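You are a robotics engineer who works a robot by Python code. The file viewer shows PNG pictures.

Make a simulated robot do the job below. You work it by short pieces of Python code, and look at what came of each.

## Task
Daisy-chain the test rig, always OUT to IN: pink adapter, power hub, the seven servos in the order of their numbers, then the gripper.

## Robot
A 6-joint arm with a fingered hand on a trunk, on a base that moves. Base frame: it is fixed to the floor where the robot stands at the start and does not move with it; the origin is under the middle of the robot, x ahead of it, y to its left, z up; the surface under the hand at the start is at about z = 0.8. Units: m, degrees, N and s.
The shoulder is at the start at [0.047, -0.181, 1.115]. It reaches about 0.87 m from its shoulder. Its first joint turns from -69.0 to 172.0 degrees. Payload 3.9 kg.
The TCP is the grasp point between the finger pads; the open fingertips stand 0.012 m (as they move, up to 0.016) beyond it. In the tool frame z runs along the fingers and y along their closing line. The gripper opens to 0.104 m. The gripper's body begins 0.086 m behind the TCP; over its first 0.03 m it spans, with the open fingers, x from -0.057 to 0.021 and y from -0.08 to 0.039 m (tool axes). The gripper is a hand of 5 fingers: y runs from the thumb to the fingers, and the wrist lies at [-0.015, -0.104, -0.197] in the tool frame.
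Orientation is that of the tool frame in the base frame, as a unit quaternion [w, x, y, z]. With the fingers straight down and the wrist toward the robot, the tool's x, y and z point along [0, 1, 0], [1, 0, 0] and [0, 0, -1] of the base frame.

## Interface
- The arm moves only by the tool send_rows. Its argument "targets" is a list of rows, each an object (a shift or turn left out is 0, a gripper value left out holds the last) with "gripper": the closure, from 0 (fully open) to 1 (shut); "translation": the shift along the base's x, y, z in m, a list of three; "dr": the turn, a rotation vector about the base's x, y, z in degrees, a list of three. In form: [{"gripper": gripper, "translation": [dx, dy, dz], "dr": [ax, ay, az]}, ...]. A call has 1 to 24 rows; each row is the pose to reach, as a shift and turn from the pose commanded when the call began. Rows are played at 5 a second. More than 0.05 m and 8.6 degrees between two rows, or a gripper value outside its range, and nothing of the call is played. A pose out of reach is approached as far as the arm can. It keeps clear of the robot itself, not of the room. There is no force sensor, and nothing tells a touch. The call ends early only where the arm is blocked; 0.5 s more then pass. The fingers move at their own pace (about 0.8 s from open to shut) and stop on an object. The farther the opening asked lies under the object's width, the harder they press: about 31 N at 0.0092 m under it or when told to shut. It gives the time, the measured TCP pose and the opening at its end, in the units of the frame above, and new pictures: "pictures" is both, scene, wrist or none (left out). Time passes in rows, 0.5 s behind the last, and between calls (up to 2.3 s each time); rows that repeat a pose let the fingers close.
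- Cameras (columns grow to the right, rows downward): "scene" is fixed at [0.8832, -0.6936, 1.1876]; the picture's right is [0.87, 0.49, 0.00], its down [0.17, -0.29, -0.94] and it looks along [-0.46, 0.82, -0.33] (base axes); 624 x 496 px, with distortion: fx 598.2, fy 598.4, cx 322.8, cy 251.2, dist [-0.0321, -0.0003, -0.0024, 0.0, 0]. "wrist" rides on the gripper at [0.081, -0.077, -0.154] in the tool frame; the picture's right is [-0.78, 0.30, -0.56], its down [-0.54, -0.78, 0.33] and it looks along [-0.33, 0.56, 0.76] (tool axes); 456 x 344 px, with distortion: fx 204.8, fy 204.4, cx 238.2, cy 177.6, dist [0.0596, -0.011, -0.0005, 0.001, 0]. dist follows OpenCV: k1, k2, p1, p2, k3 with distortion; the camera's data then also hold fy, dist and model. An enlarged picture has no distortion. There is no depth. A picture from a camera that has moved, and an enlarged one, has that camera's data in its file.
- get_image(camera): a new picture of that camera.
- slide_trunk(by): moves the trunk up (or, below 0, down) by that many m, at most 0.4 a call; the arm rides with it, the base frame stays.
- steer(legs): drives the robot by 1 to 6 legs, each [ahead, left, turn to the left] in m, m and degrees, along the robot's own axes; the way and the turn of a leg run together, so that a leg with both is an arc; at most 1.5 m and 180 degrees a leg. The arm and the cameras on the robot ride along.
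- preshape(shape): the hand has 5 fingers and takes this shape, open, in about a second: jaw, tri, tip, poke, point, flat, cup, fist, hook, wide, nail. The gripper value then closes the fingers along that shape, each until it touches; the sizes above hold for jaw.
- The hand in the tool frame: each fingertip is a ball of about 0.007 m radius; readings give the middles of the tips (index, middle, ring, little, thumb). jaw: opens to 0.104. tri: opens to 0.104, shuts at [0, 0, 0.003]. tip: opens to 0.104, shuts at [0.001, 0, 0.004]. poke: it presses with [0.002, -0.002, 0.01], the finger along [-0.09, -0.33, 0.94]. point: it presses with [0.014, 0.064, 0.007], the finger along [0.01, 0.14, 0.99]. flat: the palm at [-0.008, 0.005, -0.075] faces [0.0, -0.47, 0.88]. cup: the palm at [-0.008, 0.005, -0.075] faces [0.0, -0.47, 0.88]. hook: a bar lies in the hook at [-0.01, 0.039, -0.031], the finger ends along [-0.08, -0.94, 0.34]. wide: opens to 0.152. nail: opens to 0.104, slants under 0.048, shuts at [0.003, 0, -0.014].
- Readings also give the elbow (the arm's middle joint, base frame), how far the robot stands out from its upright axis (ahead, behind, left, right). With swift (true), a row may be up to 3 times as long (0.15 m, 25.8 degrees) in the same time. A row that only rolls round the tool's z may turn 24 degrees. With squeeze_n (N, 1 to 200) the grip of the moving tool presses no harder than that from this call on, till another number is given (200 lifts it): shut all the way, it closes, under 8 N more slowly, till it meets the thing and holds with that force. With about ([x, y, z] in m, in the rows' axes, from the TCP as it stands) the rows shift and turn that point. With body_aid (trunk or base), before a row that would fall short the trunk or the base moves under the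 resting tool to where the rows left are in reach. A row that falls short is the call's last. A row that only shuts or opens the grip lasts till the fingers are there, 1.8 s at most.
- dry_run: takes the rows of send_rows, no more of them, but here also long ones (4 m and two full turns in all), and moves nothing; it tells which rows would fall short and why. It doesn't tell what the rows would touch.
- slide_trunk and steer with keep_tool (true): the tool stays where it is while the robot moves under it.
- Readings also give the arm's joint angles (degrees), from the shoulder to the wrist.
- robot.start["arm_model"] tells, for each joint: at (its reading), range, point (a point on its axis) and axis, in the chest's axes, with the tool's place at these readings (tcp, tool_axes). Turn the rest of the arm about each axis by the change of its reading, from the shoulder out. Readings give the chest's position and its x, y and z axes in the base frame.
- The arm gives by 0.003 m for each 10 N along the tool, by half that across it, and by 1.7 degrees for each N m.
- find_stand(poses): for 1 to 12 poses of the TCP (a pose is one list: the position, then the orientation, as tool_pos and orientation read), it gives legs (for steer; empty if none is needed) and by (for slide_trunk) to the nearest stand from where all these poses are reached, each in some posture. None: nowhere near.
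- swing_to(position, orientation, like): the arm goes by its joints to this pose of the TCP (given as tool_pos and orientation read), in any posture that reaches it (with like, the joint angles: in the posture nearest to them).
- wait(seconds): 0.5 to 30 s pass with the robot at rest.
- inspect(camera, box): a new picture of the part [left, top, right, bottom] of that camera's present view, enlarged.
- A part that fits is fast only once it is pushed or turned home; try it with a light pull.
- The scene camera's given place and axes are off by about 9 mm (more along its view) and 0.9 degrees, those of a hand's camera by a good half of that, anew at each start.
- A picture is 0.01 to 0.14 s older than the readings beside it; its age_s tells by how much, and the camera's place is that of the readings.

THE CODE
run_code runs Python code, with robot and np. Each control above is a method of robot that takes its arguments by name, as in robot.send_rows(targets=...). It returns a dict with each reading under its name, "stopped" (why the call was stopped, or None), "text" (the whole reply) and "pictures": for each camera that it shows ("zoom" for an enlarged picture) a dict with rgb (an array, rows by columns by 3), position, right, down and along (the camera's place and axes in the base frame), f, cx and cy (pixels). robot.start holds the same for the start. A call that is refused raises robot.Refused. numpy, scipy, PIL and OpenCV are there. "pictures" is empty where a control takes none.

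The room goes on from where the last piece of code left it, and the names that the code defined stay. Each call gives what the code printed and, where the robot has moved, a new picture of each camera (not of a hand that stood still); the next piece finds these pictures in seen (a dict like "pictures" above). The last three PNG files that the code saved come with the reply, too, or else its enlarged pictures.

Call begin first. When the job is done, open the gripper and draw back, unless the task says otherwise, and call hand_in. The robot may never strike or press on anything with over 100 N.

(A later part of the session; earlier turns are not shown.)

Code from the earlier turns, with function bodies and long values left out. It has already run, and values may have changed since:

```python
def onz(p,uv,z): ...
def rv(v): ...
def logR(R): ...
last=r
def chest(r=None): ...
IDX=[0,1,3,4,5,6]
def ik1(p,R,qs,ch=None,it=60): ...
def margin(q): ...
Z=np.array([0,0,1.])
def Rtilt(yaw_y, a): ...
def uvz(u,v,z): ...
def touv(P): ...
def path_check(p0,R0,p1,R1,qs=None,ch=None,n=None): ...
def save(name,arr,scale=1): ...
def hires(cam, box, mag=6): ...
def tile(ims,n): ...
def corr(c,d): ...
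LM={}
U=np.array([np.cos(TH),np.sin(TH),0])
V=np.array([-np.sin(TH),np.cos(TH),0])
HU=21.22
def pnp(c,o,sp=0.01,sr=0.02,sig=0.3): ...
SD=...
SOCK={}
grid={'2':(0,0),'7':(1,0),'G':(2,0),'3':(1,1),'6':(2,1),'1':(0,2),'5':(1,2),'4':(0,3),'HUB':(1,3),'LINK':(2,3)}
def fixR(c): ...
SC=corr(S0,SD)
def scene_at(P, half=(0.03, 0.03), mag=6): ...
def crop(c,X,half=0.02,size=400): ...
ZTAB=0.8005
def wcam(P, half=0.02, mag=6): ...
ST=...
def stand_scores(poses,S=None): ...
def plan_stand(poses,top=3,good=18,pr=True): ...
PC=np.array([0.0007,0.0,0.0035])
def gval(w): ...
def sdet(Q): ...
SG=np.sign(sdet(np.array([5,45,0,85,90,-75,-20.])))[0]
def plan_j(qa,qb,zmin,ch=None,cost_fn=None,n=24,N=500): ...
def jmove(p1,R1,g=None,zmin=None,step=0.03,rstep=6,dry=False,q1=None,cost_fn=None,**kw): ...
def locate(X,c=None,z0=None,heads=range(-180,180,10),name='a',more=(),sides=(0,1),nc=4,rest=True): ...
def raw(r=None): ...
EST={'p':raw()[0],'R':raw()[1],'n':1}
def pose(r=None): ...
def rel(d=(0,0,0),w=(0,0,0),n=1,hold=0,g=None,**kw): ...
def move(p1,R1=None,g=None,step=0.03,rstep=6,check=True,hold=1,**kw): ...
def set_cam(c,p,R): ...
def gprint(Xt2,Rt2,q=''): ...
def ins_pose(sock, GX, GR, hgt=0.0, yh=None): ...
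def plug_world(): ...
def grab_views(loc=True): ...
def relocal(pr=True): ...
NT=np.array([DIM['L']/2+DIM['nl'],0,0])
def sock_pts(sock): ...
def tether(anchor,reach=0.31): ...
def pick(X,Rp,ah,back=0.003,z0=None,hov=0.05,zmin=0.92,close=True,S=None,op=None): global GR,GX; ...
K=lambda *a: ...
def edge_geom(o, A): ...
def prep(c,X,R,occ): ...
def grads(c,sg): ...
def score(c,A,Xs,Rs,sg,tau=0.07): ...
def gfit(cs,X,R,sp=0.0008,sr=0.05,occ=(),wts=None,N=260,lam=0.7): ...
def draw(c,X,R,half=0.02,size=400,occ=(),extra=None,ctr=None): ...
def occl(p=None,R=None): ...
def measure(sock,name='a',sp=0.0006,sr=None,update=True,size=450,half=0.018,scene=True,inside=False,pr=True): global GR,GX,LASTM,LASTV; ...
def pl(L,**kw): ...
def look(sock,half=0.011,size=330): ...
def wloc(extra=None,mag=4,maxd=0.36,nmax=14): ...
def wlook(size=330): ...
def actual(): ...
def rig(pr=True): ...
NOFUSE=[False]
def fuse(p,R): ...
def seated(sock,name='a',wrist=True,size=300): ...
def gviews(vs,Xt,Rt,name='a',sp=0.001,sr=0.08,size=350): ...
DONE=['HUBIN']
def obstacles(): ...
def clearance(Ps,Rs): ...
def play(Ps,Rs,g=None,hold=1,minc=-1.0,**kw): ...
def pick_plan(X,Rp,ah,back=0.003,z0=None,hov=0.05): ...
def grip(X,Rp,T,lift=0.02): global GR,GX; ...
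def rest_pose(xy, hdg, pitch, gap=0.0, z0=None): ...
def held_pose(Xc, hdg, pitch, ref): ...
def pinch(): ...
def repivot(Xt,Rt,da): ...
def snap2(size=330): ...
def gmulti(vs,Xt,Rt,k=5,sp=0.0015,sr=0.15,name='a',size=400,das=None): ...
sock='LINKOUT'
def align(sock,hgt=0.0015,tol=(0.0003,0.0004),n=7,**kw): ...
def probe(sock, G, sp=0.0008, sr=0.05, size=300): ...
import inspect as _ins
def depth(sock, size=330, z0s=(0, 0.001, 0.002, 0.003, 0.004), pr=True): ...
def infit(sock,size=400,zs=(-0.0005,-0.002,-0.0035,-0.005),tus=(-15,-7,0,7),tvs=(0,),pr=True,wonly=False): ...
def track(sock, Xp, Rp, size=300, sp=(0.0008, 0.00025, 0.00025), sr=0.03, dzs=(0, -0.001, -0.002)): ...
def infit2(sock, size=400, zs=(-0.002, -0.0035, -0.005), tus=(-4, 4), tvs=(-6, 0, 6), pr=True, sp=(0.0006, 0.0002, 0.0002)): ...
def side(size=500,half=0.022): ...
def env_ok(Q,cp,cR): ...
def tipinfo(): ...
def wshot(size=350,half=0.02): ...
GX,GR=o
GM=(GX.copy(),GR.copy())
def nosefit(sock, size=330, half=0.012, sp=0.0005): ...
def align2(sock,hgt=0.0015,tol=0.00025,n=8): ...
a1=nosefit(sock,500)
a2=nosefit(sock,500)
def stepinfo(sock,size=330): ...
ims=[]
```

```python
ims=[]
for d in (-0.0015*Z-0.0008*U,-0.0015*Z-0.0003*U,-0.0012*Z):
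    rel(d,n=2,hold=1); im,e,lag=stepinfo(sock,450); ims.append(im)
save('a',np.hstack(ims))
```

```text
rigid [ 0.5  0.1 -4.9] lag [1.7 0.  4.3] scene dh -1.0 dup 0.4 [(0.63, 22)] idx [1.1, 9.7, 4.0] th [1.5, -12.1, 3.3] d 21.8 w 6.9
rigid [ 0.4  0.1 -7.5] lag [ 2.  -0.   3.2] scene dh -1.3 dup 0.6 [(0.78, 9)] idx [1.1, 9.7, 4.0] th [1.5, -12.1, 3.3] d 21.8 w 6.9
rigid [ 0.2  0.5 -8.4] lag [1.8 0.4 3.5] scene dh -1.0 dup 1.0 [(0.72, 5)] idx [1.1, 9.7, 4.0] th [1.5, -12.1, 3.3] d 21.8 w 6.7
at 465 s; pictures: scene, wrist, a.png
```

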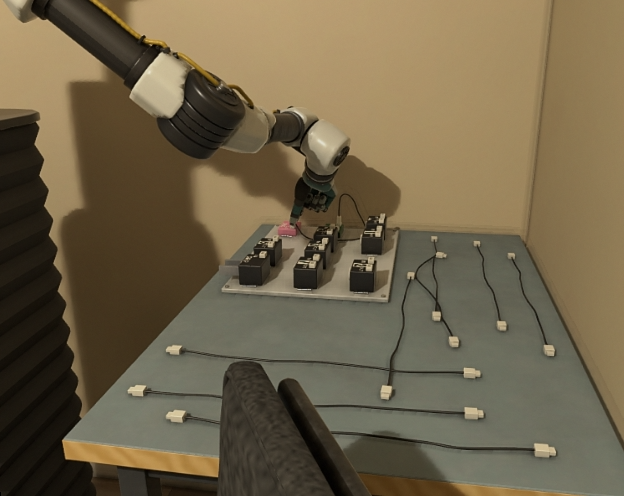

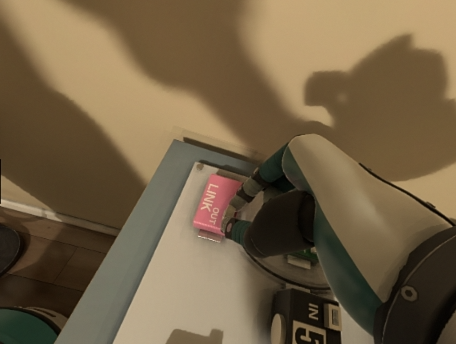

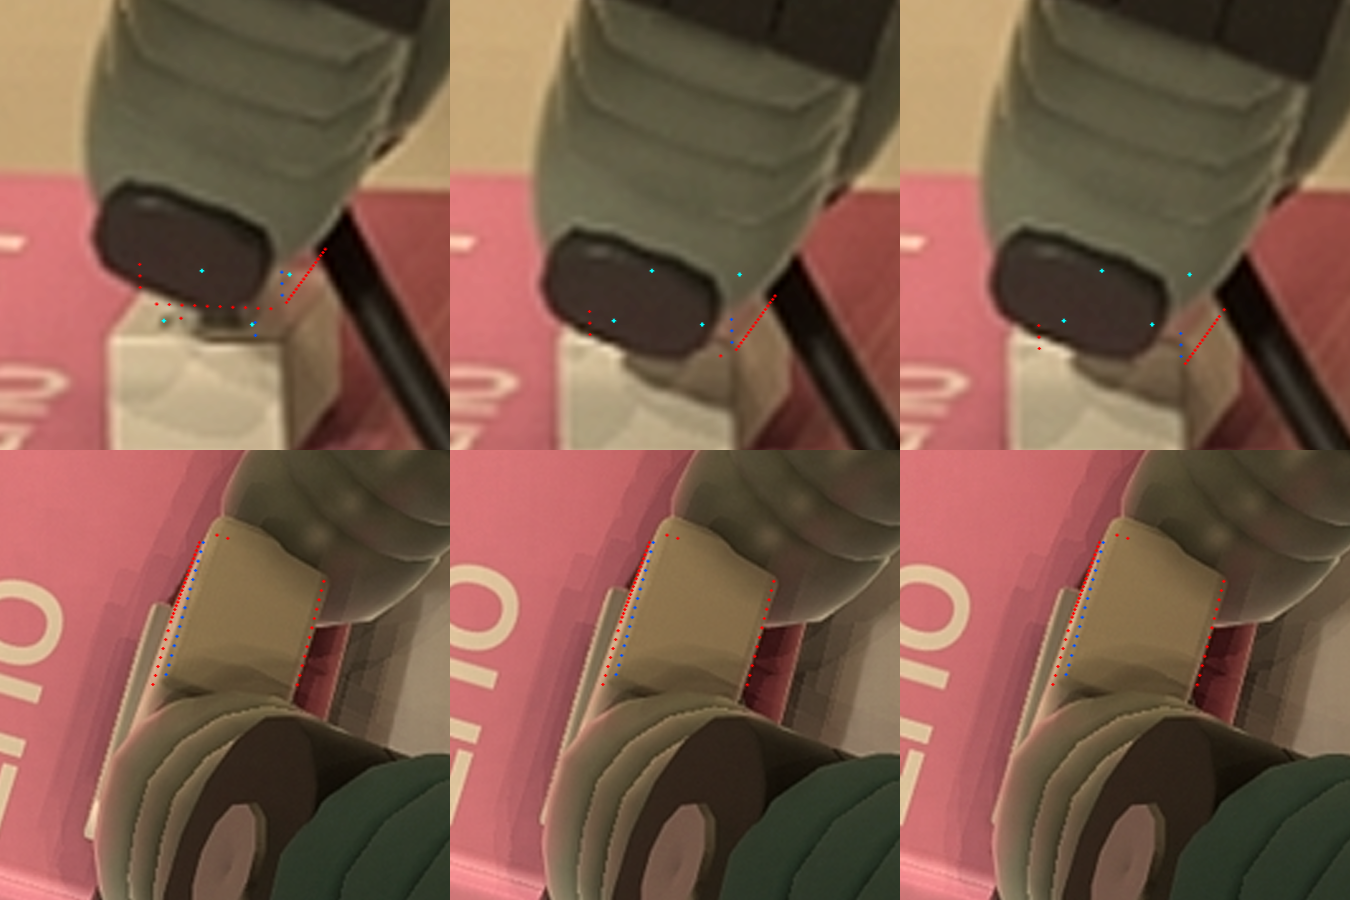

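```python
ims=[]
rel(0.0035*Z+0.0015*U,n=3,hold=1); im,e,lag=stepinfo(sock,350); ims.append(im)
rel(0.0028*Z,n=3,hold=1); im,e,lag=stepinfo(sock,350); ims.append(im)
rel(-0.002*Z,n=2,hold=1)
rel(g=gval(0.022),hold=1); NOFUSE[0]=False; EST.update(p=raw()[0],R=raw()[1],n=1)
p,R=pose(); rel(-0.012*R[:,2]+0.012*Z,n=3); rel(0.02*Z-0.01*U,n=3)
e,im=seated(sock,name=None,size=350); ims.append(np.vstack([im[:350,:350],im[:350,350:700]])); save('a',np.hstack(ims))
```

```text
rigid [ 0.5 -0.1 -6.8] lag [ 0.6 -0.1  1.6] scene dh -1.3 dup 0.3 [(0.75, 14)] idx [1.1, 9.7, 4.0] th [1.5, -12.1, 3.3] d 21.8 w 6.7
rigid [ 0.6  0.6 -5.8] lag [ 0.7  0.6 -0.2] scene dh -1.2 dup -0.3 [(0.72, 18)] idx [1.1, 9.7, 4.0] th [1.1, -13.0, 3.2] d 22.7 w 6.5
LINKOUT tip [-0.01 -0.04 -5.82] tilt [-0.4 -0.3] [(0.65, 88)]
at 472 s; pictures: scene, wrist, a.png
```

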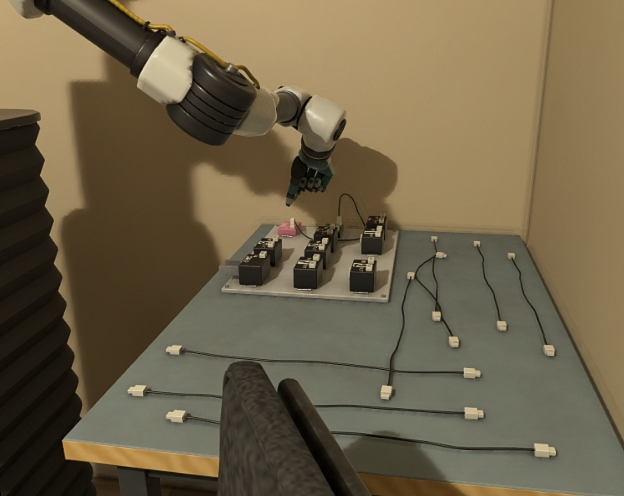

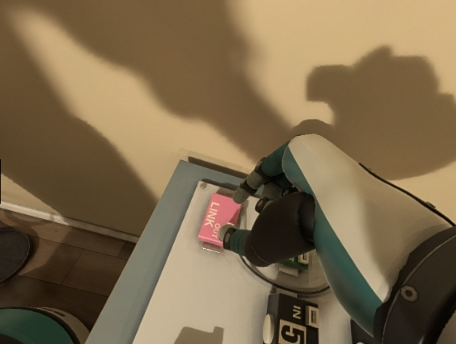

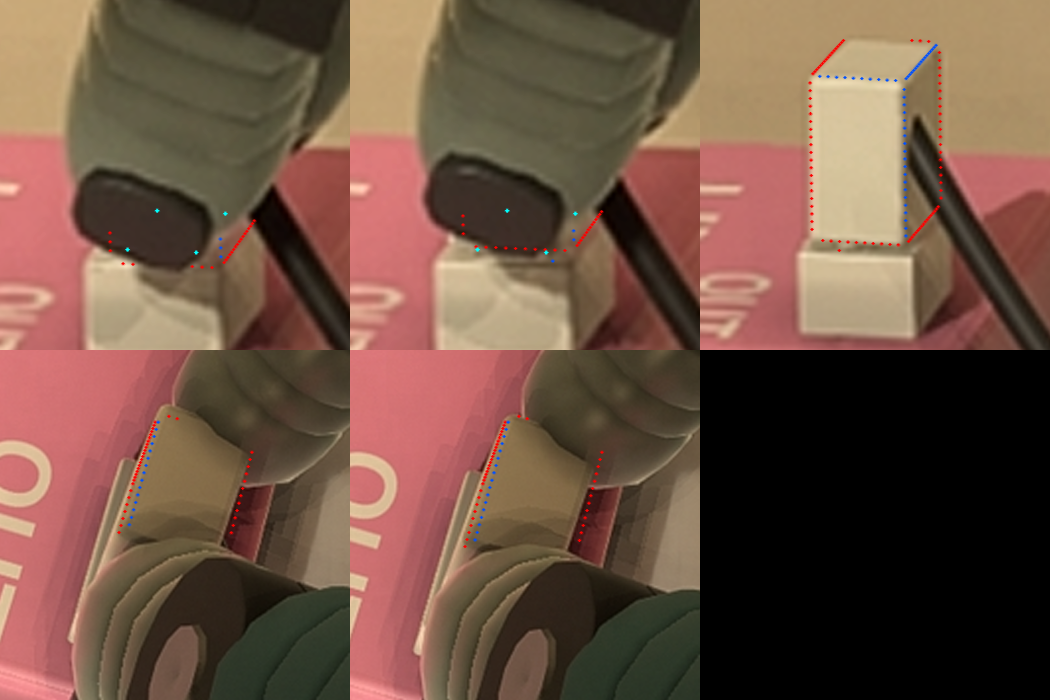

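```python
DONE.append('LINKOUT'); ROOTS=['HUBIN']
move(uvz(0.31,0.17,0.95),Rtilt(HU+90,0),step=0.03)
print(grid,{k:touv(v).round(4).tolist() for k,v in SOCK.items()})
def overview(box=(200,170,600,440),mag=3,gain=1.35):
    c=hires('scene',list(box),mag); return np.clip(c['rgb'].astype(float)*gain,0,255).astype(np.uint8)
save('a',overview()); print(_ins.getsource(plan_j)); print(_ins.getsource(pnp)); print(list(LM))
```

```text
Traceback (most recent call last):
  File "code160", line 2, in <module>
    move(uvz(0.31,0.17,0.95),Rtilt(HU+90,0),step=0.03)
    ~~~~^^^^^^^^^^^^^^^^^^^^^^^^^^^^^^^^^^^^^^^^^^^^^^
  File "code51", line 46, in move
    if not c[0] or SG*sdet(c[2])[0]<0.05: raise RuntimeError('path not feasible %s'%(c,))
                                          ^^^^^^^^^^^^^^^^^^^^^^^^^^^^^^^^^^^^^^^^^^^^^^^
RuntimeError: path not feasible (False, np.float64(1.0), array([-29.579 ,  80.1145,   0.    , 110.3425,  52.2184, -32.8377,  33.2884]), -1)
at 472 s; pictures: none, as the robot has not moved
```

```python
p,R=pose(); move(p+0.05*Z+0.02*U,R,step=0.02)
print(DONE,grid,{k:touv(v).round(4).tolist() for k,v in SOCK.items()})
def overview(box=(200,170,600,440),mag=3,gain=1.35):
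    c=hires('scene',list(box),mag); return np.clip(c['rgb'].astype(float)*gain,0,255).astype(np.uint8)
save('a',overview()); print(list(LM))
```

```text
['HUBIN', 'LINKOUT'] {'2': (0, 0), '7': (1, 0), 'G': (2, 0), '3': (1, 1), '6': (2, 1), '1': (0, 2), '5': (1, 2), '4': (0, 3), 'HUB': (1, 3), 'LINK': (2, 3)} {'2IN': [0.4947, -0.0226, 0.8516], '2OUT': [0.4947, -0.0586, 0.8516], '7IN': [0.4007, -0.0226, 0.8516], '7OUT': [0.4007, -0.0586, 0.8516], 'GIN': [0.3067, -0.0226, 0.8516], '3IN': [0.4007, 0.0714, 0.8516], '3OUT': [0.4007, 0.0354, 0.8516], '6IN': [0.3067, 0.0714, 0.8516], '6OUT': [0.3067, 0.0354, 0.8516], '1IN': [0.4947, 0.1654, 0.8516], '1OUT': [0.4947, 0.1294, 0.8516], '5IN': [0.4007, 0.1654, 0.8517], '5OUT': [0.4007, 0.1294, 0.8517], '4IN': [0.4947, 0.2594, 0.8516], '4OUT': [0.4947, 0.2234, 0.8516], 'HUBIN': [0.4007, 0.2594, 0.8297], 'HUBOUT': [0.4007, 0.2234, 0.8297], 'LINKOUT': [0.3067, 0.2234, 0.8317]}
['LINK_a', 'LINK_b', 'LINK_OUT', 'HUB_a', 'HUB_b', 'HUB_IN', 'HUB_OUT', 'G_a', 'G_b', 'G_IN', '4_L', '4_IN', '4_OUT', '1_L', '1_IN', '1_OUT', '5_L', '5_IN', '5_OUT', '3_L', '3_IN', '3_OUT', '6_L', '6_IN', '6_OUT', '7_L', '7_IN', '7_OUT', '2_L', '2_IN', '2_OUT']
at 473 s; pictures: scene, wrist, a.png
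```

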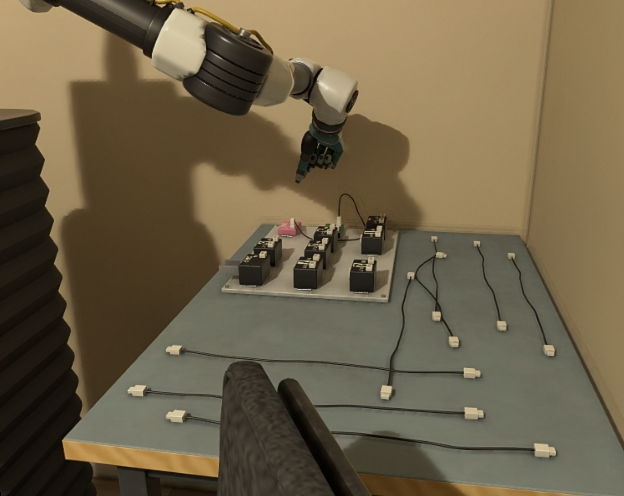

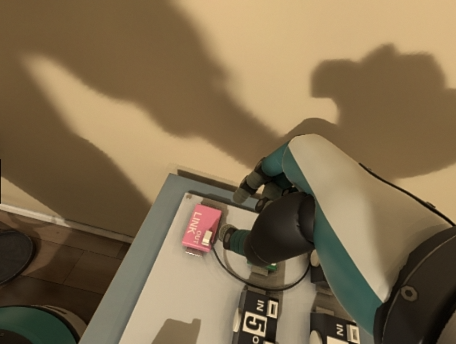

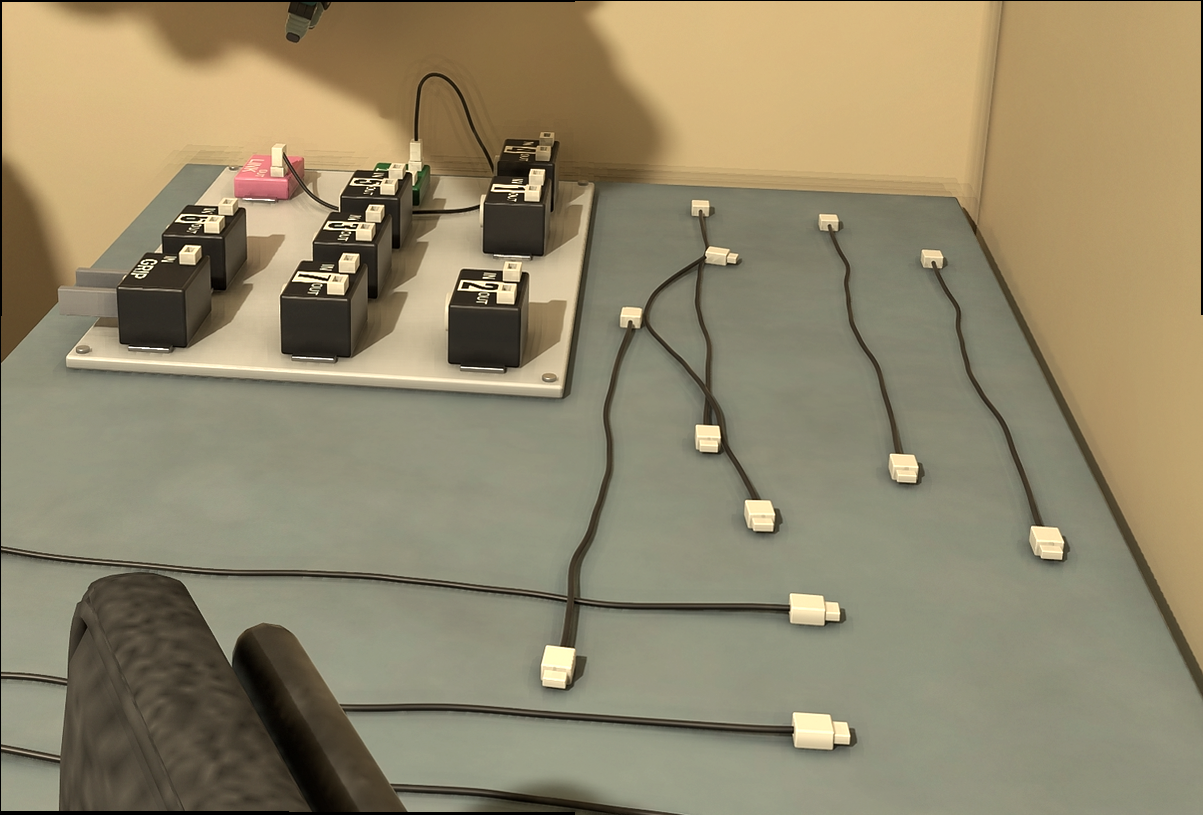

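```python
OV=hires('scene',[200,170,600,440],3); OVc=corr(fixR(OV),SD)
def ovpt(px,z=None): return onz(OVc,[px],ZTAB+0.005 if z is None else z)[0]
Xa,Ra_=locate(ovpt((760,513)),heads=range(-120,-50,10),sides=(0,),name='a')
Xb,Rb_=locate(ovpt((718,257)),heads=range(-30,50,10),sides=(0,),name='b')
for ah in (44,47,50,53):
    pk,Rk,T=pick_plan(Xa,Ra_,ah,0.004); print(ah,clearance([pk,pk+0.02*Z],[Rk,Rk]),end=' ')
    pk2,Rk2,T=pick_plan(Xb,Rb_,ah,0.004); print(clearance([pk2],[Rk2]))
pk,Rk,T=pick_plan(Xa,Ra_,47,0.004); S,sc,Qs=plan_stand([(pk,Rk),(pk+0.05*Z,Rk)],3,good=14)
Gn=repivot(*GM,6); S,sc,Qs=plan_stand([ins_pose('HUBOUT',*Gn,0),(pk,Rk)],3,good=14)
Gn=repivot(*GM,-14); S,sc,Qs=plan_stand([ins_pose('1IN',*Gn,0),(pk2,Rk2)],3,good=14)
```

```text
plug [ 0.627  -0.2159  0.8047] head -84.5 up [0.01 0.01 1.  ] score 1.1 iou 0.9 next [(1.07, 0, -85), (1.06, 0, -85), (1.03, 0, -85)]
plug [0.6148 0.1481 0.8048] head -13.0 up [-0.03 -0.03  1.  ] score 0.97 iou 0.88 next [(0.91, 0, -13), (0.66, 0, 45), (0.43, 0, 46)]
44 (10.5, '2OUT', 31) (6.5, '5OUT', 31)
47 (4.4, '2', 31) (-1.2, '5', 31)
50 (-0.6, '2', 31) (-8.9, '5', 31)
53 (-2.0, '2', 31) (-11.9, '5', 31)
feasible 188 current 12
   [ -0.161  -0.235 112.7     0.199] 12 [[-9, 49, 37, 3, -63, 59], [-28, 60, 58, 19, -72, 65]]
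   [ -0.16   -0.218 115.      0.2  ] 14 [[-20, 51, 42, 11, -63, 63], [-41, 64, 62, 27, -69, 73]]
   [ -0.12   -0.265 115.      0.2  ] 16 [[-20, 50, 54, 9, -74, 66], [-37, 63, 70, 24, -79, 75]]
feasible 137 current 12
   [ -0.161  -0.235 112.7     0.199] 12 [[23, 48, 47, 78, -57, -31], [-9, 49, 37, 3, -63, 59]]
   [ -0.16   -0.218 115.      0.2  ] 16 [[10, 54, 56, 87, -52, -27], [-20, 51, 42, 11, -63, 63]]
   [ -0.12   -0.218 115.      0.2  ] 18 [[1, 55, 70, 83, -46, -15], [-33, 53, 61, 15, -72, 73]]
feasible 0 current -99
   [  0.015  -0.17  105.      0.1  ] -1 [[-24, 89, 89, 150, -37, -32], [0, 0, 0, 0, 0, 0]]
   [ 0.015 -0.075 95.     0.1  ] -2 [[-25, 90, 95, 149, -39, -35], [0, 0, 0, 0, 0, 0]]
   [ -0.015  -0.075 115.      0.2  ] -5 [[-59, 72, 71, 9, 47, 92], [0, 0, 0, 0, 0, 0]]
at 473 s; pictures: a.png, b.png
```

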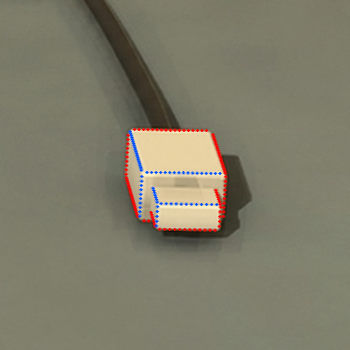

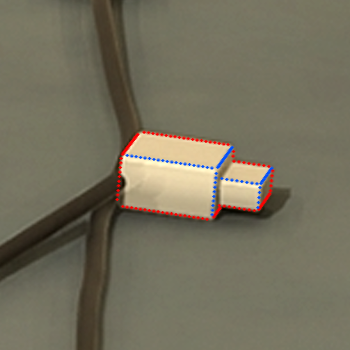

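```python
def Gstd(a,back=0.004,off=0.0034):
    n=np.array([-np.cos(np.radians(a)),0,np.sin(np.radians(a))]); e2=np.array([0,1.,0]); e3=np.cross(n,e2); Rt=np.stack([n,e2,e3],1)
    return PC+back*n-off*e3+np.array([0,-0.001,0]),Rt
gprint(*Gstd(65)); gprint(*GM)
for s_ in ['HUBOUT','1IN','1OUT','2IN','2OUT','3IN','3OUT','4IN','4OUT','5IN','5OUT','6IN','6OUT','7IN','7OUT','GIN']:
    out=[]
    for a_ in (45,52,65,78):
        P_=ins_pose(s_,*Gstd(a_),-0.006); sc,Qs=stand_scores([P_]); i=sc.argmax(); out.append('%d:n%d max%d %s clr%s'%(a_,(sc>8).sum(),sc.max(),ST[i].round(2).tolist() if a_==52 else '',clearance([P_[0]],[P_[1]])[:2]))
    print(s_,' | '.join(out))
```

```text
in hand [ 2.1 -1.   8.6] W a 65.0 n.y 0.0 roll 0.0 pinch in plug [-4.   1.   3.4] 
in hand [ 1.9 -2.1  8.6] W a 65.7 n.y -0.0 roll 5.0 pinch in plug [-4.1  1.8  3.4] 
HUBOUT 45:n189 max35  clr(-10.1, '4') | 52:n195 max37 [0.02, -0.17, 95.0, 0.2] clr(-7.8, '4') | 65:n200 max40  clr(5.8, '4') | 78:n186 max41  clr(6.8, 'HUBINplug')
1IN 45:n130 max32  clr(16.3, '1OUT') | 52:n159 max32 [0.02, -0.22, 95.0, 0.1] clr(17.0, '1OUT') | 65:n202 max36  clr(18.1, '1OUT') | 78:n216 max39  clr(18.8, '1OUT')
1OUT 45:n143 max30  clr(17.6, '1IN') | 52:n171 max32 [-0.02, -0.08, 85.0, 0.2] clr(18.2, '1IN') | 65:n213 max36  clr(19.0, '1IN') | 78:n233 max40  clr(19.5, '1IN')
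2IN 45:n130 max29  clr(16.3, '2OUT') | 52:n162 max31 [-0.02, -0.22, 85.0, 0.2] clr(17.0, '2OUT') | 65:n219 max33  clr(18.1, '2OUT') | 78:n236 max36  clr(18.8, '2OUT')
2OUT 45:n121 max28  clr(17.6, '2IN') | 52:n151 max29 [-0.02, -0.22, 85.0, 0.2] clr(18.2, '2IN') | 65:n205 max33  clr(19.0, '2IN') | 78:n228 max35  clr(19.5, '2IN')
3IN 45:n235 max35  clr(16.3, '3OUT') | 52:n245 max36 [-0.02, -0.22, 85.0, 0.2] clr(17.0, '3OUT') | 65:n219 max37  clr(18.1, '3OUT') | 78:n194 max39  clr(18.8, '3OUT')
3OUT 45:n232 max35  clr(17.6, '3IN') | 52:n235 max35 [-0.04, -0.22, 85.0, 0.2] clr(18.2, '3IN') | 65:n220 max37  clr(19.0, '3IN') | 78:n171 max39  clr(19.5, '3IN')
4IN 45:n110 max32  clr(16.3, '4OUT') | 52:n132 max32 [0.02, -0.12, 95.0, 0.1] clr(17.0, '4OUT') | 65:n173 max36  clr(18.1, '4OUT') | 78:n188 max39  clr(18.8, '4OUT')
4OUT 45:n119 max31  clr(17.6, '4IN') | 52:n146 max33 [0.02, -0.17, 95.0, 0.1] clr(18.2, '4IN') | 65:n180 max36  clr(19.0, '4IN') | 78:n202 max40  clr(19.5, '4IN')
5IN 45:n218 max37  clr(6.7, '1') | 52:n239 max37 [0.02, -0.22, 95.0, 0.2] clr(14.1, '1') | 65:n215 max37  clr(18.1, '5OUT') | 78:n204 max39  clr(18.8, '5OUT')
5OUT 45:n233 max35  clr(6.7, '1') | 52:n236 max35 [-0.04, -0.12, 85.0, 0.2] clr(14.1, '1') | 65:n225 max37  clr(19.0, '5IN') | 78:n198 max39  clr(19.5, '5IN')
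6IN 45:n221 max37  clr(6.7, '3') | 52:n195 max38 [-0.08, -0.36, 95.0, 0.2] clr(14.1, '3') | 65:n149 max40  clr(18.1, '6OUT') | 78:n110 max40  clr(18.8, '6OUT')
6OUT 45:n211 max36  clr(6.7, '3') | 52:n185 max37 [-0.08, -0.36, 95.0, 0.2] clr(14.1, '3') | 65:n140 max37  clr(19.0, '6IN') | 78:n104 max39  clr(19.5, '6IN')
7IN 45:n223 max33  clr(6.7, '2') | 52:n223 max34 [-0.04, -0.26, 85.0, 0.2] clr(14.1, '2') | 65:n195 max37  clr(18.1, '7OUT') | 78:n158 max39  clr(18.8, '7OUT')
7OUT 45:n206 max33  clr(6.7, '2') | 52:n212 max33 [-0.08, -0.31, 85.0, 0.2] clr(14.1, '2') | 65:n191 max37  clr(19.0, '7IN') | 78:n145 max37  clr(19.5, '7IN')
GIN 45:n193 max35  clr(6.7, '7') | 52:n162 max36 [-0.08, -0.31, 85.0, 0.2] clr(14.1, '7') | 65:n119 max37  clr(22.8, 'GIN') | 78:n88 max39  clr(23.3, 'GIN')
at 473 s; pictures: none, as the robot has not moved
```

```python
S=np.array([-0.12,-0.218,115,0.2])
pick(Xa,Ra_,46,0.004,S=S); print(tipinfo())
p,R=pose(); save('a',tile([side(450,0.03),wshot(450)],2))
```

```text
ride [0.36 0.19 0.97] -> [0.38 0.23 0.97]
stand [ -0.12   -0.223 114.8     0.199]
hand corr [-0.1 -0.3  1.2] [(65, 68)]
hand corr [0.  0.  1.2] [(56, 62)]
tips d 22.6 roll 4.9 ny -0.4 -> tips d 23.8 roll 4.3 ny 0.3
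in hand [0.  0.5 9.2] W a 45.4 n.y -0.2 roll 0.0 pinch in plug [-4.5 -0.5  3.5] 
idx [1.2, 10.5, 4.7] th [-0.1, -13.2, 3.5] d 23.8 w 4.5
at 490 s; pictures: scene, wrist, a.png
```

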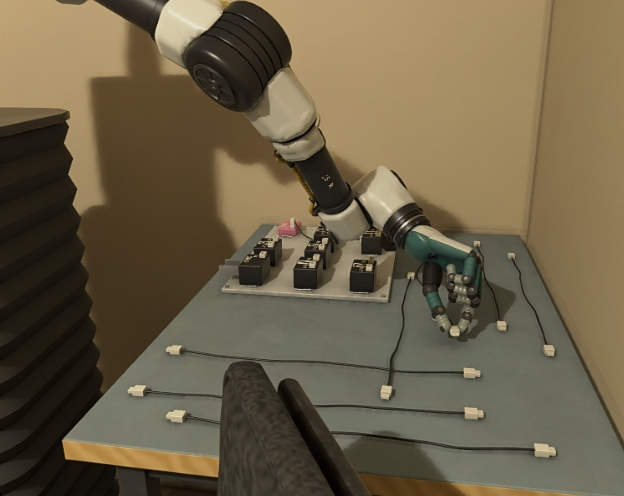

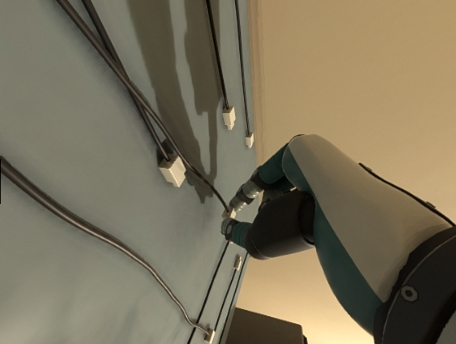

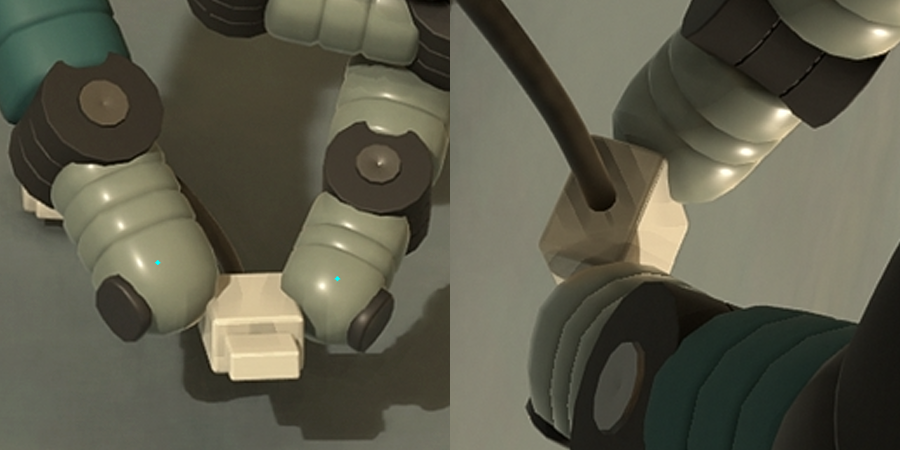

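```python
vs=grab_views(False); o=gmulti(vs,GX,GR,k=6,sp=0.001,sr=0.08,das=(0,-10,-20,-30),size=500); GX,GR=o
```

```text
in hand [ 0.7 -1.2 11.1] W a 46.3 n.y -1.2 roll -3.8 pinch in plug [-5.5  1.4  5.2] [(0.65, 99), (0.61, 42)]
at 490 s; pictures: a.png
```

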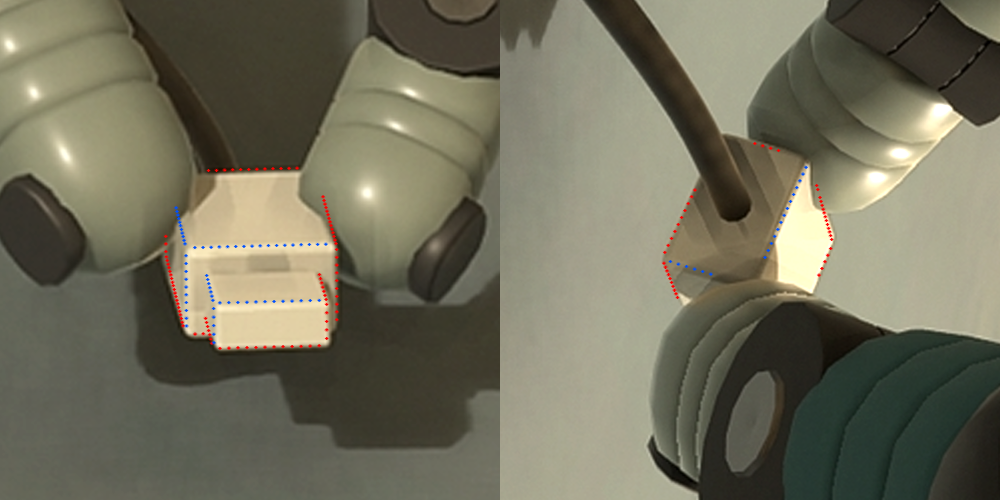

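```python
Xc=SOCK['2OUT']+uvz(0,-0.0072-0.027,0.0015)   # plug centre: root lies on the socket's -v edge 27 mm behind it
p1,R1=held_pose(Xc+0.006*Z,-90,0,(0,0)); c=path_check(*pose(),p1+0.01*Z,R1); print(c[0],c[2][IDX].round(),SG*sdet(c[2]),clearance([p1,p1-0.025*Z],[R1,R1]))
p,R=pose(); move(p+0.035*Z,R,step=0.015); move(p1+0.008*Z,R1,step=0.015); relocal(); move(p1,R1,step=0.005)
vs=grab_views(); o=gmulti(vs,GX,GR,k=4,sp=0.0008,sr=0.06,das=(0,-10,10),size=500); GX,GR=o; print(tipinfo())
```

```text
True [ -28.   58.   91.   24. -106.   79.] [0.3328] (0.9, '2', 4)
['out of reach, approached as far as the arm can: row 4 (row 4: joint 1 at its end (1 is at the shoulder); short by 0.008 m and 0.0 degrees)']
t: 493.1
tool_pos: [0.6145, 0.0508, 0.8661]
orientation: [0.326, 0.489, 0.779, -0.217]
grip_width: 0.0045
shape: tip
fingertips: [[0.0012, 0.0105, 0.0047], [-0.0083, -0.004, -0.0543], [-0.0247, -0.0064, -0.0611], [-0.0357, -0.0074, -0.0668], [0.0005, -0.0138, 0.0032]]
joint angles: [-66.3, 82.8, 0.0, 86.2, 44.9, -70.6, 98.9]
elbow: [0.4327, -0.0463, 1.2794]
out of reach, approached as far as the arm can: row 4 (row 4: joint 1 at its end (1 is at the shoulder); short by 0.008 m and 0.0 degrees)
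joints allow a turn about the tool's z of: [60.0, 0.0]
trunk travel left (down, up): [-0.424, 0.033]
robot x, y, heading: [-0.0311, -0.2514, 114.8]
stands out: [0.284, 0.323, 0.284, 0.759]
chest position: [-0.0168, -0.2752, 1.3215]
chest axes: [[-0.4196, 0.9077, -0.0026], [-0.9077, -0.4196, 0.0047], [0.0032, 0.0043, 1.0]]
Traceback (most recent call last):
  File "code166", line 3, in <module>
    p,R=pose(); move(p+0.035*Z,R,step=0.015); move(p1+0.008*Z,R1,step=0.015); relocal(); move(p1,R1,step=0.005)
                                              ~~~~^^^^^^^^^^^^^^^^^^^^^^^^^^
  File "code51", line 49, in move
    return play([p0+a*(p1-p0) for a in s],[rv(w*a)@R0 for a in s],g,hold,**kw)
  File "code99", line 25, in play
    return _play(Ps,Rs,g,hold,**kw)
  File "code51", line 40, in play
    if r['stopped'] or r.get('short') or np.linalg.norm(raw()[0]-Ps[j-1])>0.015: print(r['text']); raise RuntimeError('off track')
                                                                                                   ^^^^^^^^^^^^^^^^^^^^^^^^^^^^^^^
RuntimeError: off track
at 493 s; pictures: scene, wrist
```

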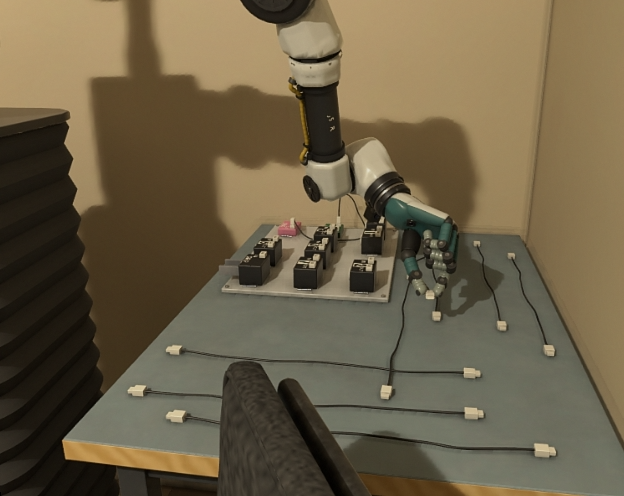

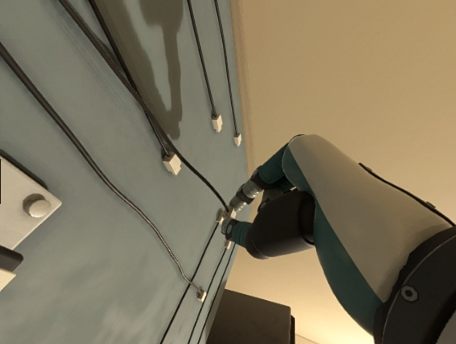

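```python
print(SG*sdet(np.array(last['joint angles'])))
print(jmove(p1+0.012*Z,R1,zmin=0.868,dry=True))
```

```text
[0.0034]
q1 [ -28.   59.   91.   25. -106.   80.] viol 0.00 z 0.866..0.879 u 0.50..0.59 v -0.18..-0.09 det 0.00
[[ 0.5912 -0.1751  0.8661]
 [ 0.5844 -0.1681  0.868 ]
 [ 0.576  -0.1601  0.8693]
 [ 0.5661 -0.1509  0.8702]
 [ 0.5548 -0.1404  0.871 ]
 [ 0.5421 -0.1285  0.872 ]
 [ 0.5281 -0.1153  0.8736]
 [ 0.5128 -0.1009  0.8759]
 [ 0.4963 -0.0853  0.8792]]
at 493 s; pictures: none, as the robot has not moved
```

```python
def path_check(p0,R0,p1,R1,qs=None,ch=None,n=None):
    ch=ch or chest(); q=np.array(last['joint angles'] if qs is None else qs,float); d0=SG*sdet(q)[0]
    w=logR(R1@R0.T); n=n or max(2,int(np.ceil(max(np.linalg.norm(p1-p0)/0.015,np.degrees(np.linalg.norm(w))/4))))
    mm=99; jump=0
    for s in np.linspace(0,1,n+1)[1:]:
        qn,e=ik1(p0+s*(p1-p0),rv(w*s)@R0,q,ch,30)
        if e>1e-3 or SG*sdet(qn)[0]<min(0.12,d0-0.01): return False,s,qn,-1
        jump=max(jump,np.abs(qn-q).max()); q=qn; mm=min(mm,margin(q))
    return True,jump,q,mm
def goto_(p1,R1,zmin=None,anchor=None,reach=0.3,step=0.015,rstep=5,g=None):
    p0,R0=pose()
    if path_check(p0,R0,p1,R1)[0] and (zmin is None or min(p0[2],p1[2])>=zmin-0.002): return move(p1,R1,step=step,rstep=rstep,g=g)
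    return jmove(p1,R1,zmin=zmin,step=step,rstep=rstep,g=g,cost_fn=tether(anchor,reach))
jmove(p1+0.012*Z,R1,zmin=0.868,step=0.012); print(last['joint angles']); relocal(); move(p1,R1,step=0.005)
vs=grab_views(); o=gmulti(vs,GX,GR,k=4,sp=0.0008,sr=0.06,das=(0,-10,10),size=500); GX,GR=o; print(tipinfo())
```

```text
[-29.8, 59.9, 0.0, 92.5, 26.2, -105.6, 81.5]
reloc [ 1.8 -1.2 -0.4] 3 0.1
reloc [-0.3  0.3  0.1] 3 0.27
in hand [ 2.  -1.2  8.3] W a 46.5 n.y -0.1 roll -4.4 pinch in plug [-2.6  1.5  4.1] [(0.69, 85), (0.62, 45)]
idx [1.2, 10.5, 4.7] th [0.9, -11.9, 3.0] d 22.5 w 6.9
at 499 s; pictures: scene, wrist, a.png
```

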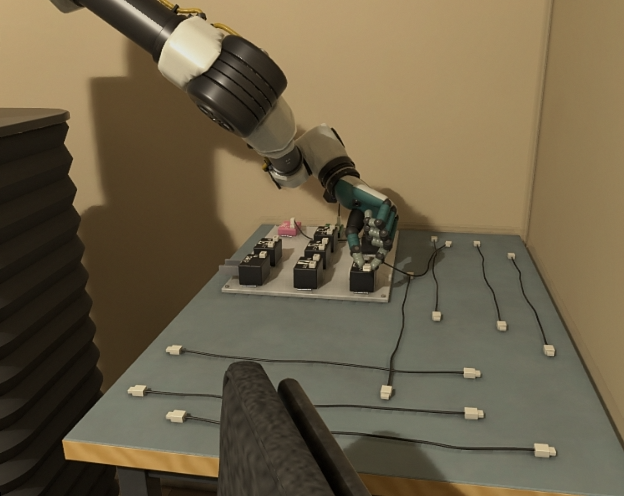

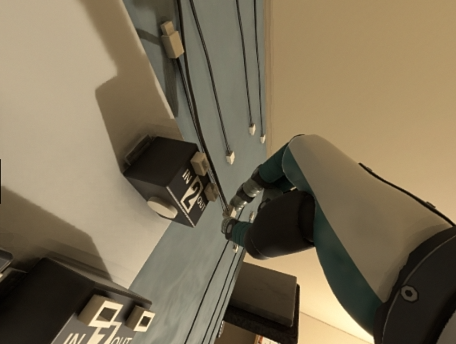

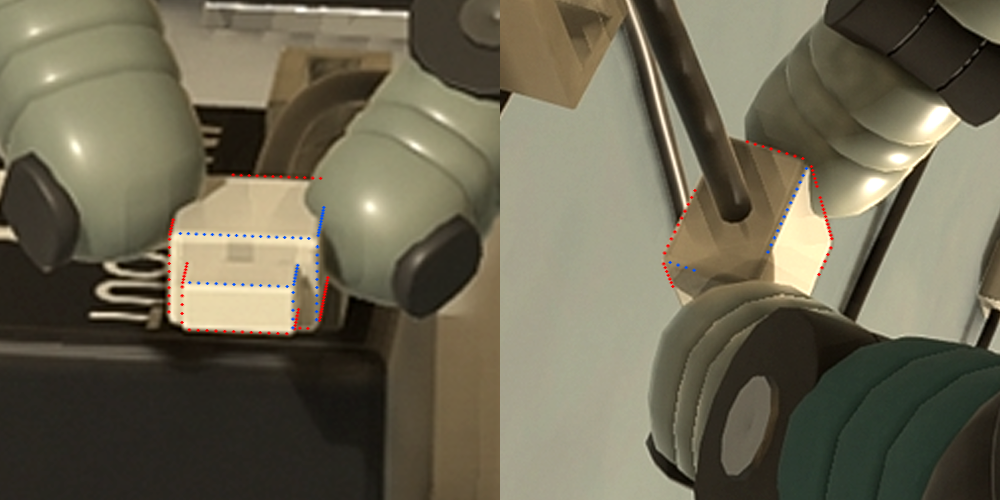

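```python
def afit(das=(0,10,20,30),size=330):
    vs=grab_views(False); oc=occl(np.zeros(3),np.eye(3)); best=None
    for da in das:
        X1,R1=repivot(GX,GR,da); o=gfit(vs,X1,R1,0.0007,0.08,oc,N=160); s=sum((a-0.3)*b for a,b in o[2])
        if best is None or s>best[0]: best=(s,o)
    X,R,q=best[1]; gprint(X,R,q); return X,R,np.vstack([draw(c,X,R,0.02,size,occ=oc) for c in vs])
ims=[]; pS=pose()[0]
rel(-0.018*Z,n=5,hold=1); o=afit(); ims.append(o[2]); print(tipinfo())
rel(0.018*Z,n=5,hold=1); o=afit(); ims.append(o[2]); print(tipinfo())
save('a',np.hstack(ims))
```

```text
in hand [ 3.5 -1.7  7.2] W a 63.6 n.y -0.4 roll -4.5 pinch in plug [-2.1  2.   4. ] [(0.75, 91), (0.73, 48)]
idx [1.4, 9.7, 3.9] th [0.9, -11.9, 3.0] d 21.6 w 7.0
in hand [ 2.6 -1.2  7.6] W a 50.0 n.y 4.0 roll -3.9 pinch in plug [-1.8  1.6  4. ] [(0.69, 82), (0.66, 39)]
idx [1.4, 9.7, 3.9] th [0.9, -11.9, 3.0] d 21.6 w 7.0
at 501 s; pictures: scene, wrist, a.png
```

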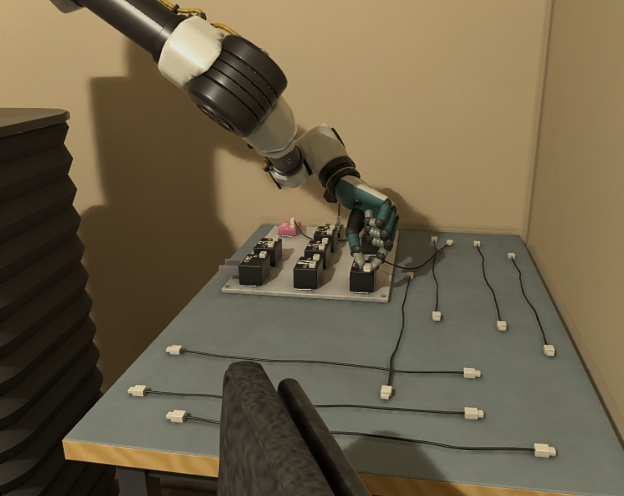

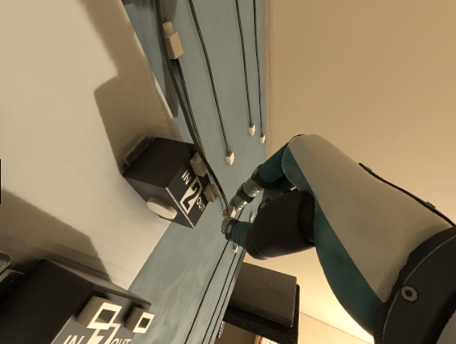

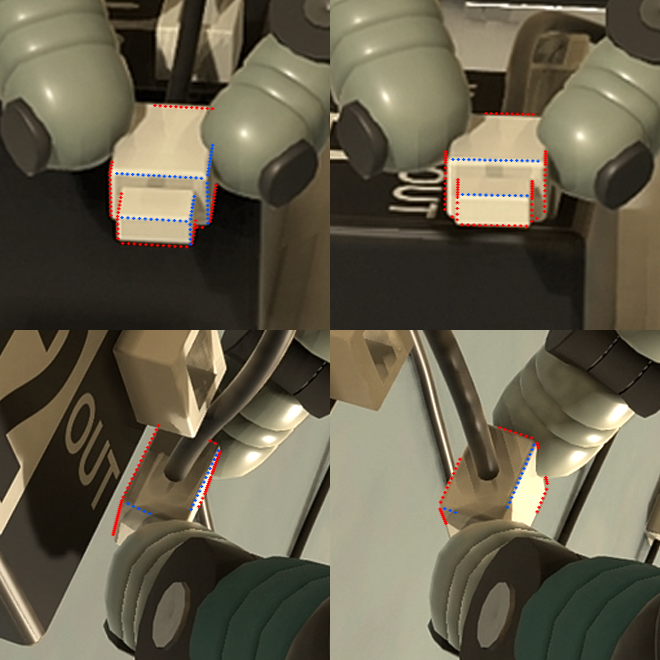

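```python
ims=[]
rel(-0.023*Z+0.003*V,n=6,hold=1); o=afit((10,20,30)); ims.append(o[2]); print(tipinfo())
rel(hold=3,g=1,squeeze_n=2); print(tipinfo()); o=afit((10,20,30)); ims.append(o[2])
rel(hold=3,g=1,squeeze_n=7); print(tipinfo())
rel(0.023*Z-0.003*V,n=5,hold=1); o=afit(); ims.append(o[2]); print(tipinfo())
save('a',np.hstack(ims))
```

```text
in hand [ 4.3 -3.3  9.1] W a 87.3 n.y -3.2 roll -7.7 pinch in plug [-5.6  3.5  3.4] [(0.56, 91), (0.51, 63)]
idx [0.9, 7.2, 4.0] th [0.2, -9.8, 2.4] d 17.1 w 6.1
idx [0.9, 6.3, 4.3] th [0.5, -8.6, 2.5] d 15.0 w 1.9
in hand [ 6.1 -1.9  7.2] W a 70.1 n.y -8.9 roll 0.9 pinch in plug [-1.9  1.5  6.3] [(0.44, 77), (0.55, 68)]
idx [2.5, 5.5, 3.7] th [0.0, -6.8, 2.3] d 12.6 w 0.0
in hand [1.1 0.1 9.1] W a 57.3 n.y -9.9 roll -7.1 pinch in plug [-4.4 -0.5  3.5] [(0.51, 82), (0.56, 33)]
idx [1.9, 0.8, 3.4] th [-1.4, -4.7, 2.2] d 6.5 w 0.0
at 507 s; pictures: scene, wrist, a.png
```

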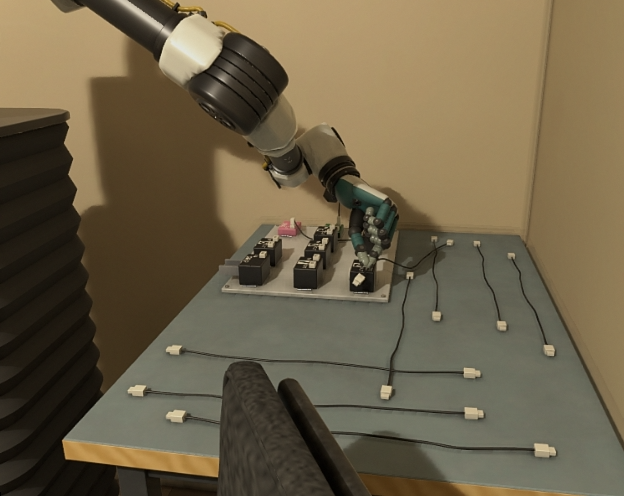

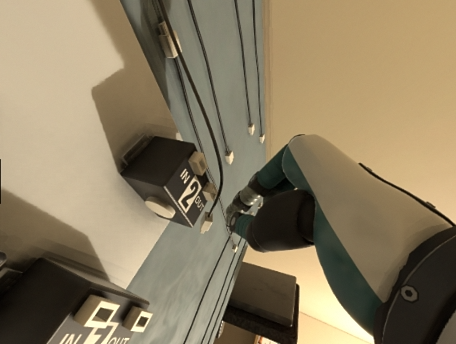

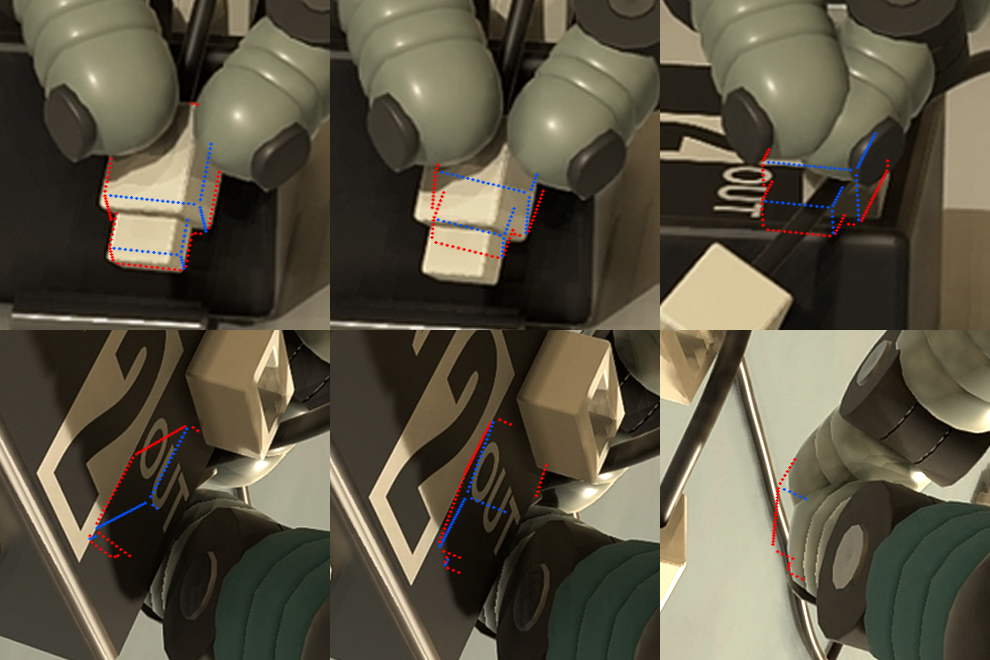

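```python
p,R=pose(); rel(0.015*Z,n=2,g=gval(0.022)); rel(0.015*Z,n=2,hold=1); relocal()
Xh=onz(SC,[(359,280)],0.836)[0]; print(touv(Xh))
p,R=pose(); w=set_cam(wcam([Xh],0.05),p,R); s=scene_at([Xh],(0.05,0.05))
save('a',tile([crop(s,Xh,0.04,600)['rgb'],crop(w,Xh,0.04,600)['rgb']],2))
```

```text
reloc [ 1.2 -0.3  0.6] 5 0.18
[ 0.4812 -0.0857  0.836 ]
at 509 s; pictures: scene, wrist, a.png
```

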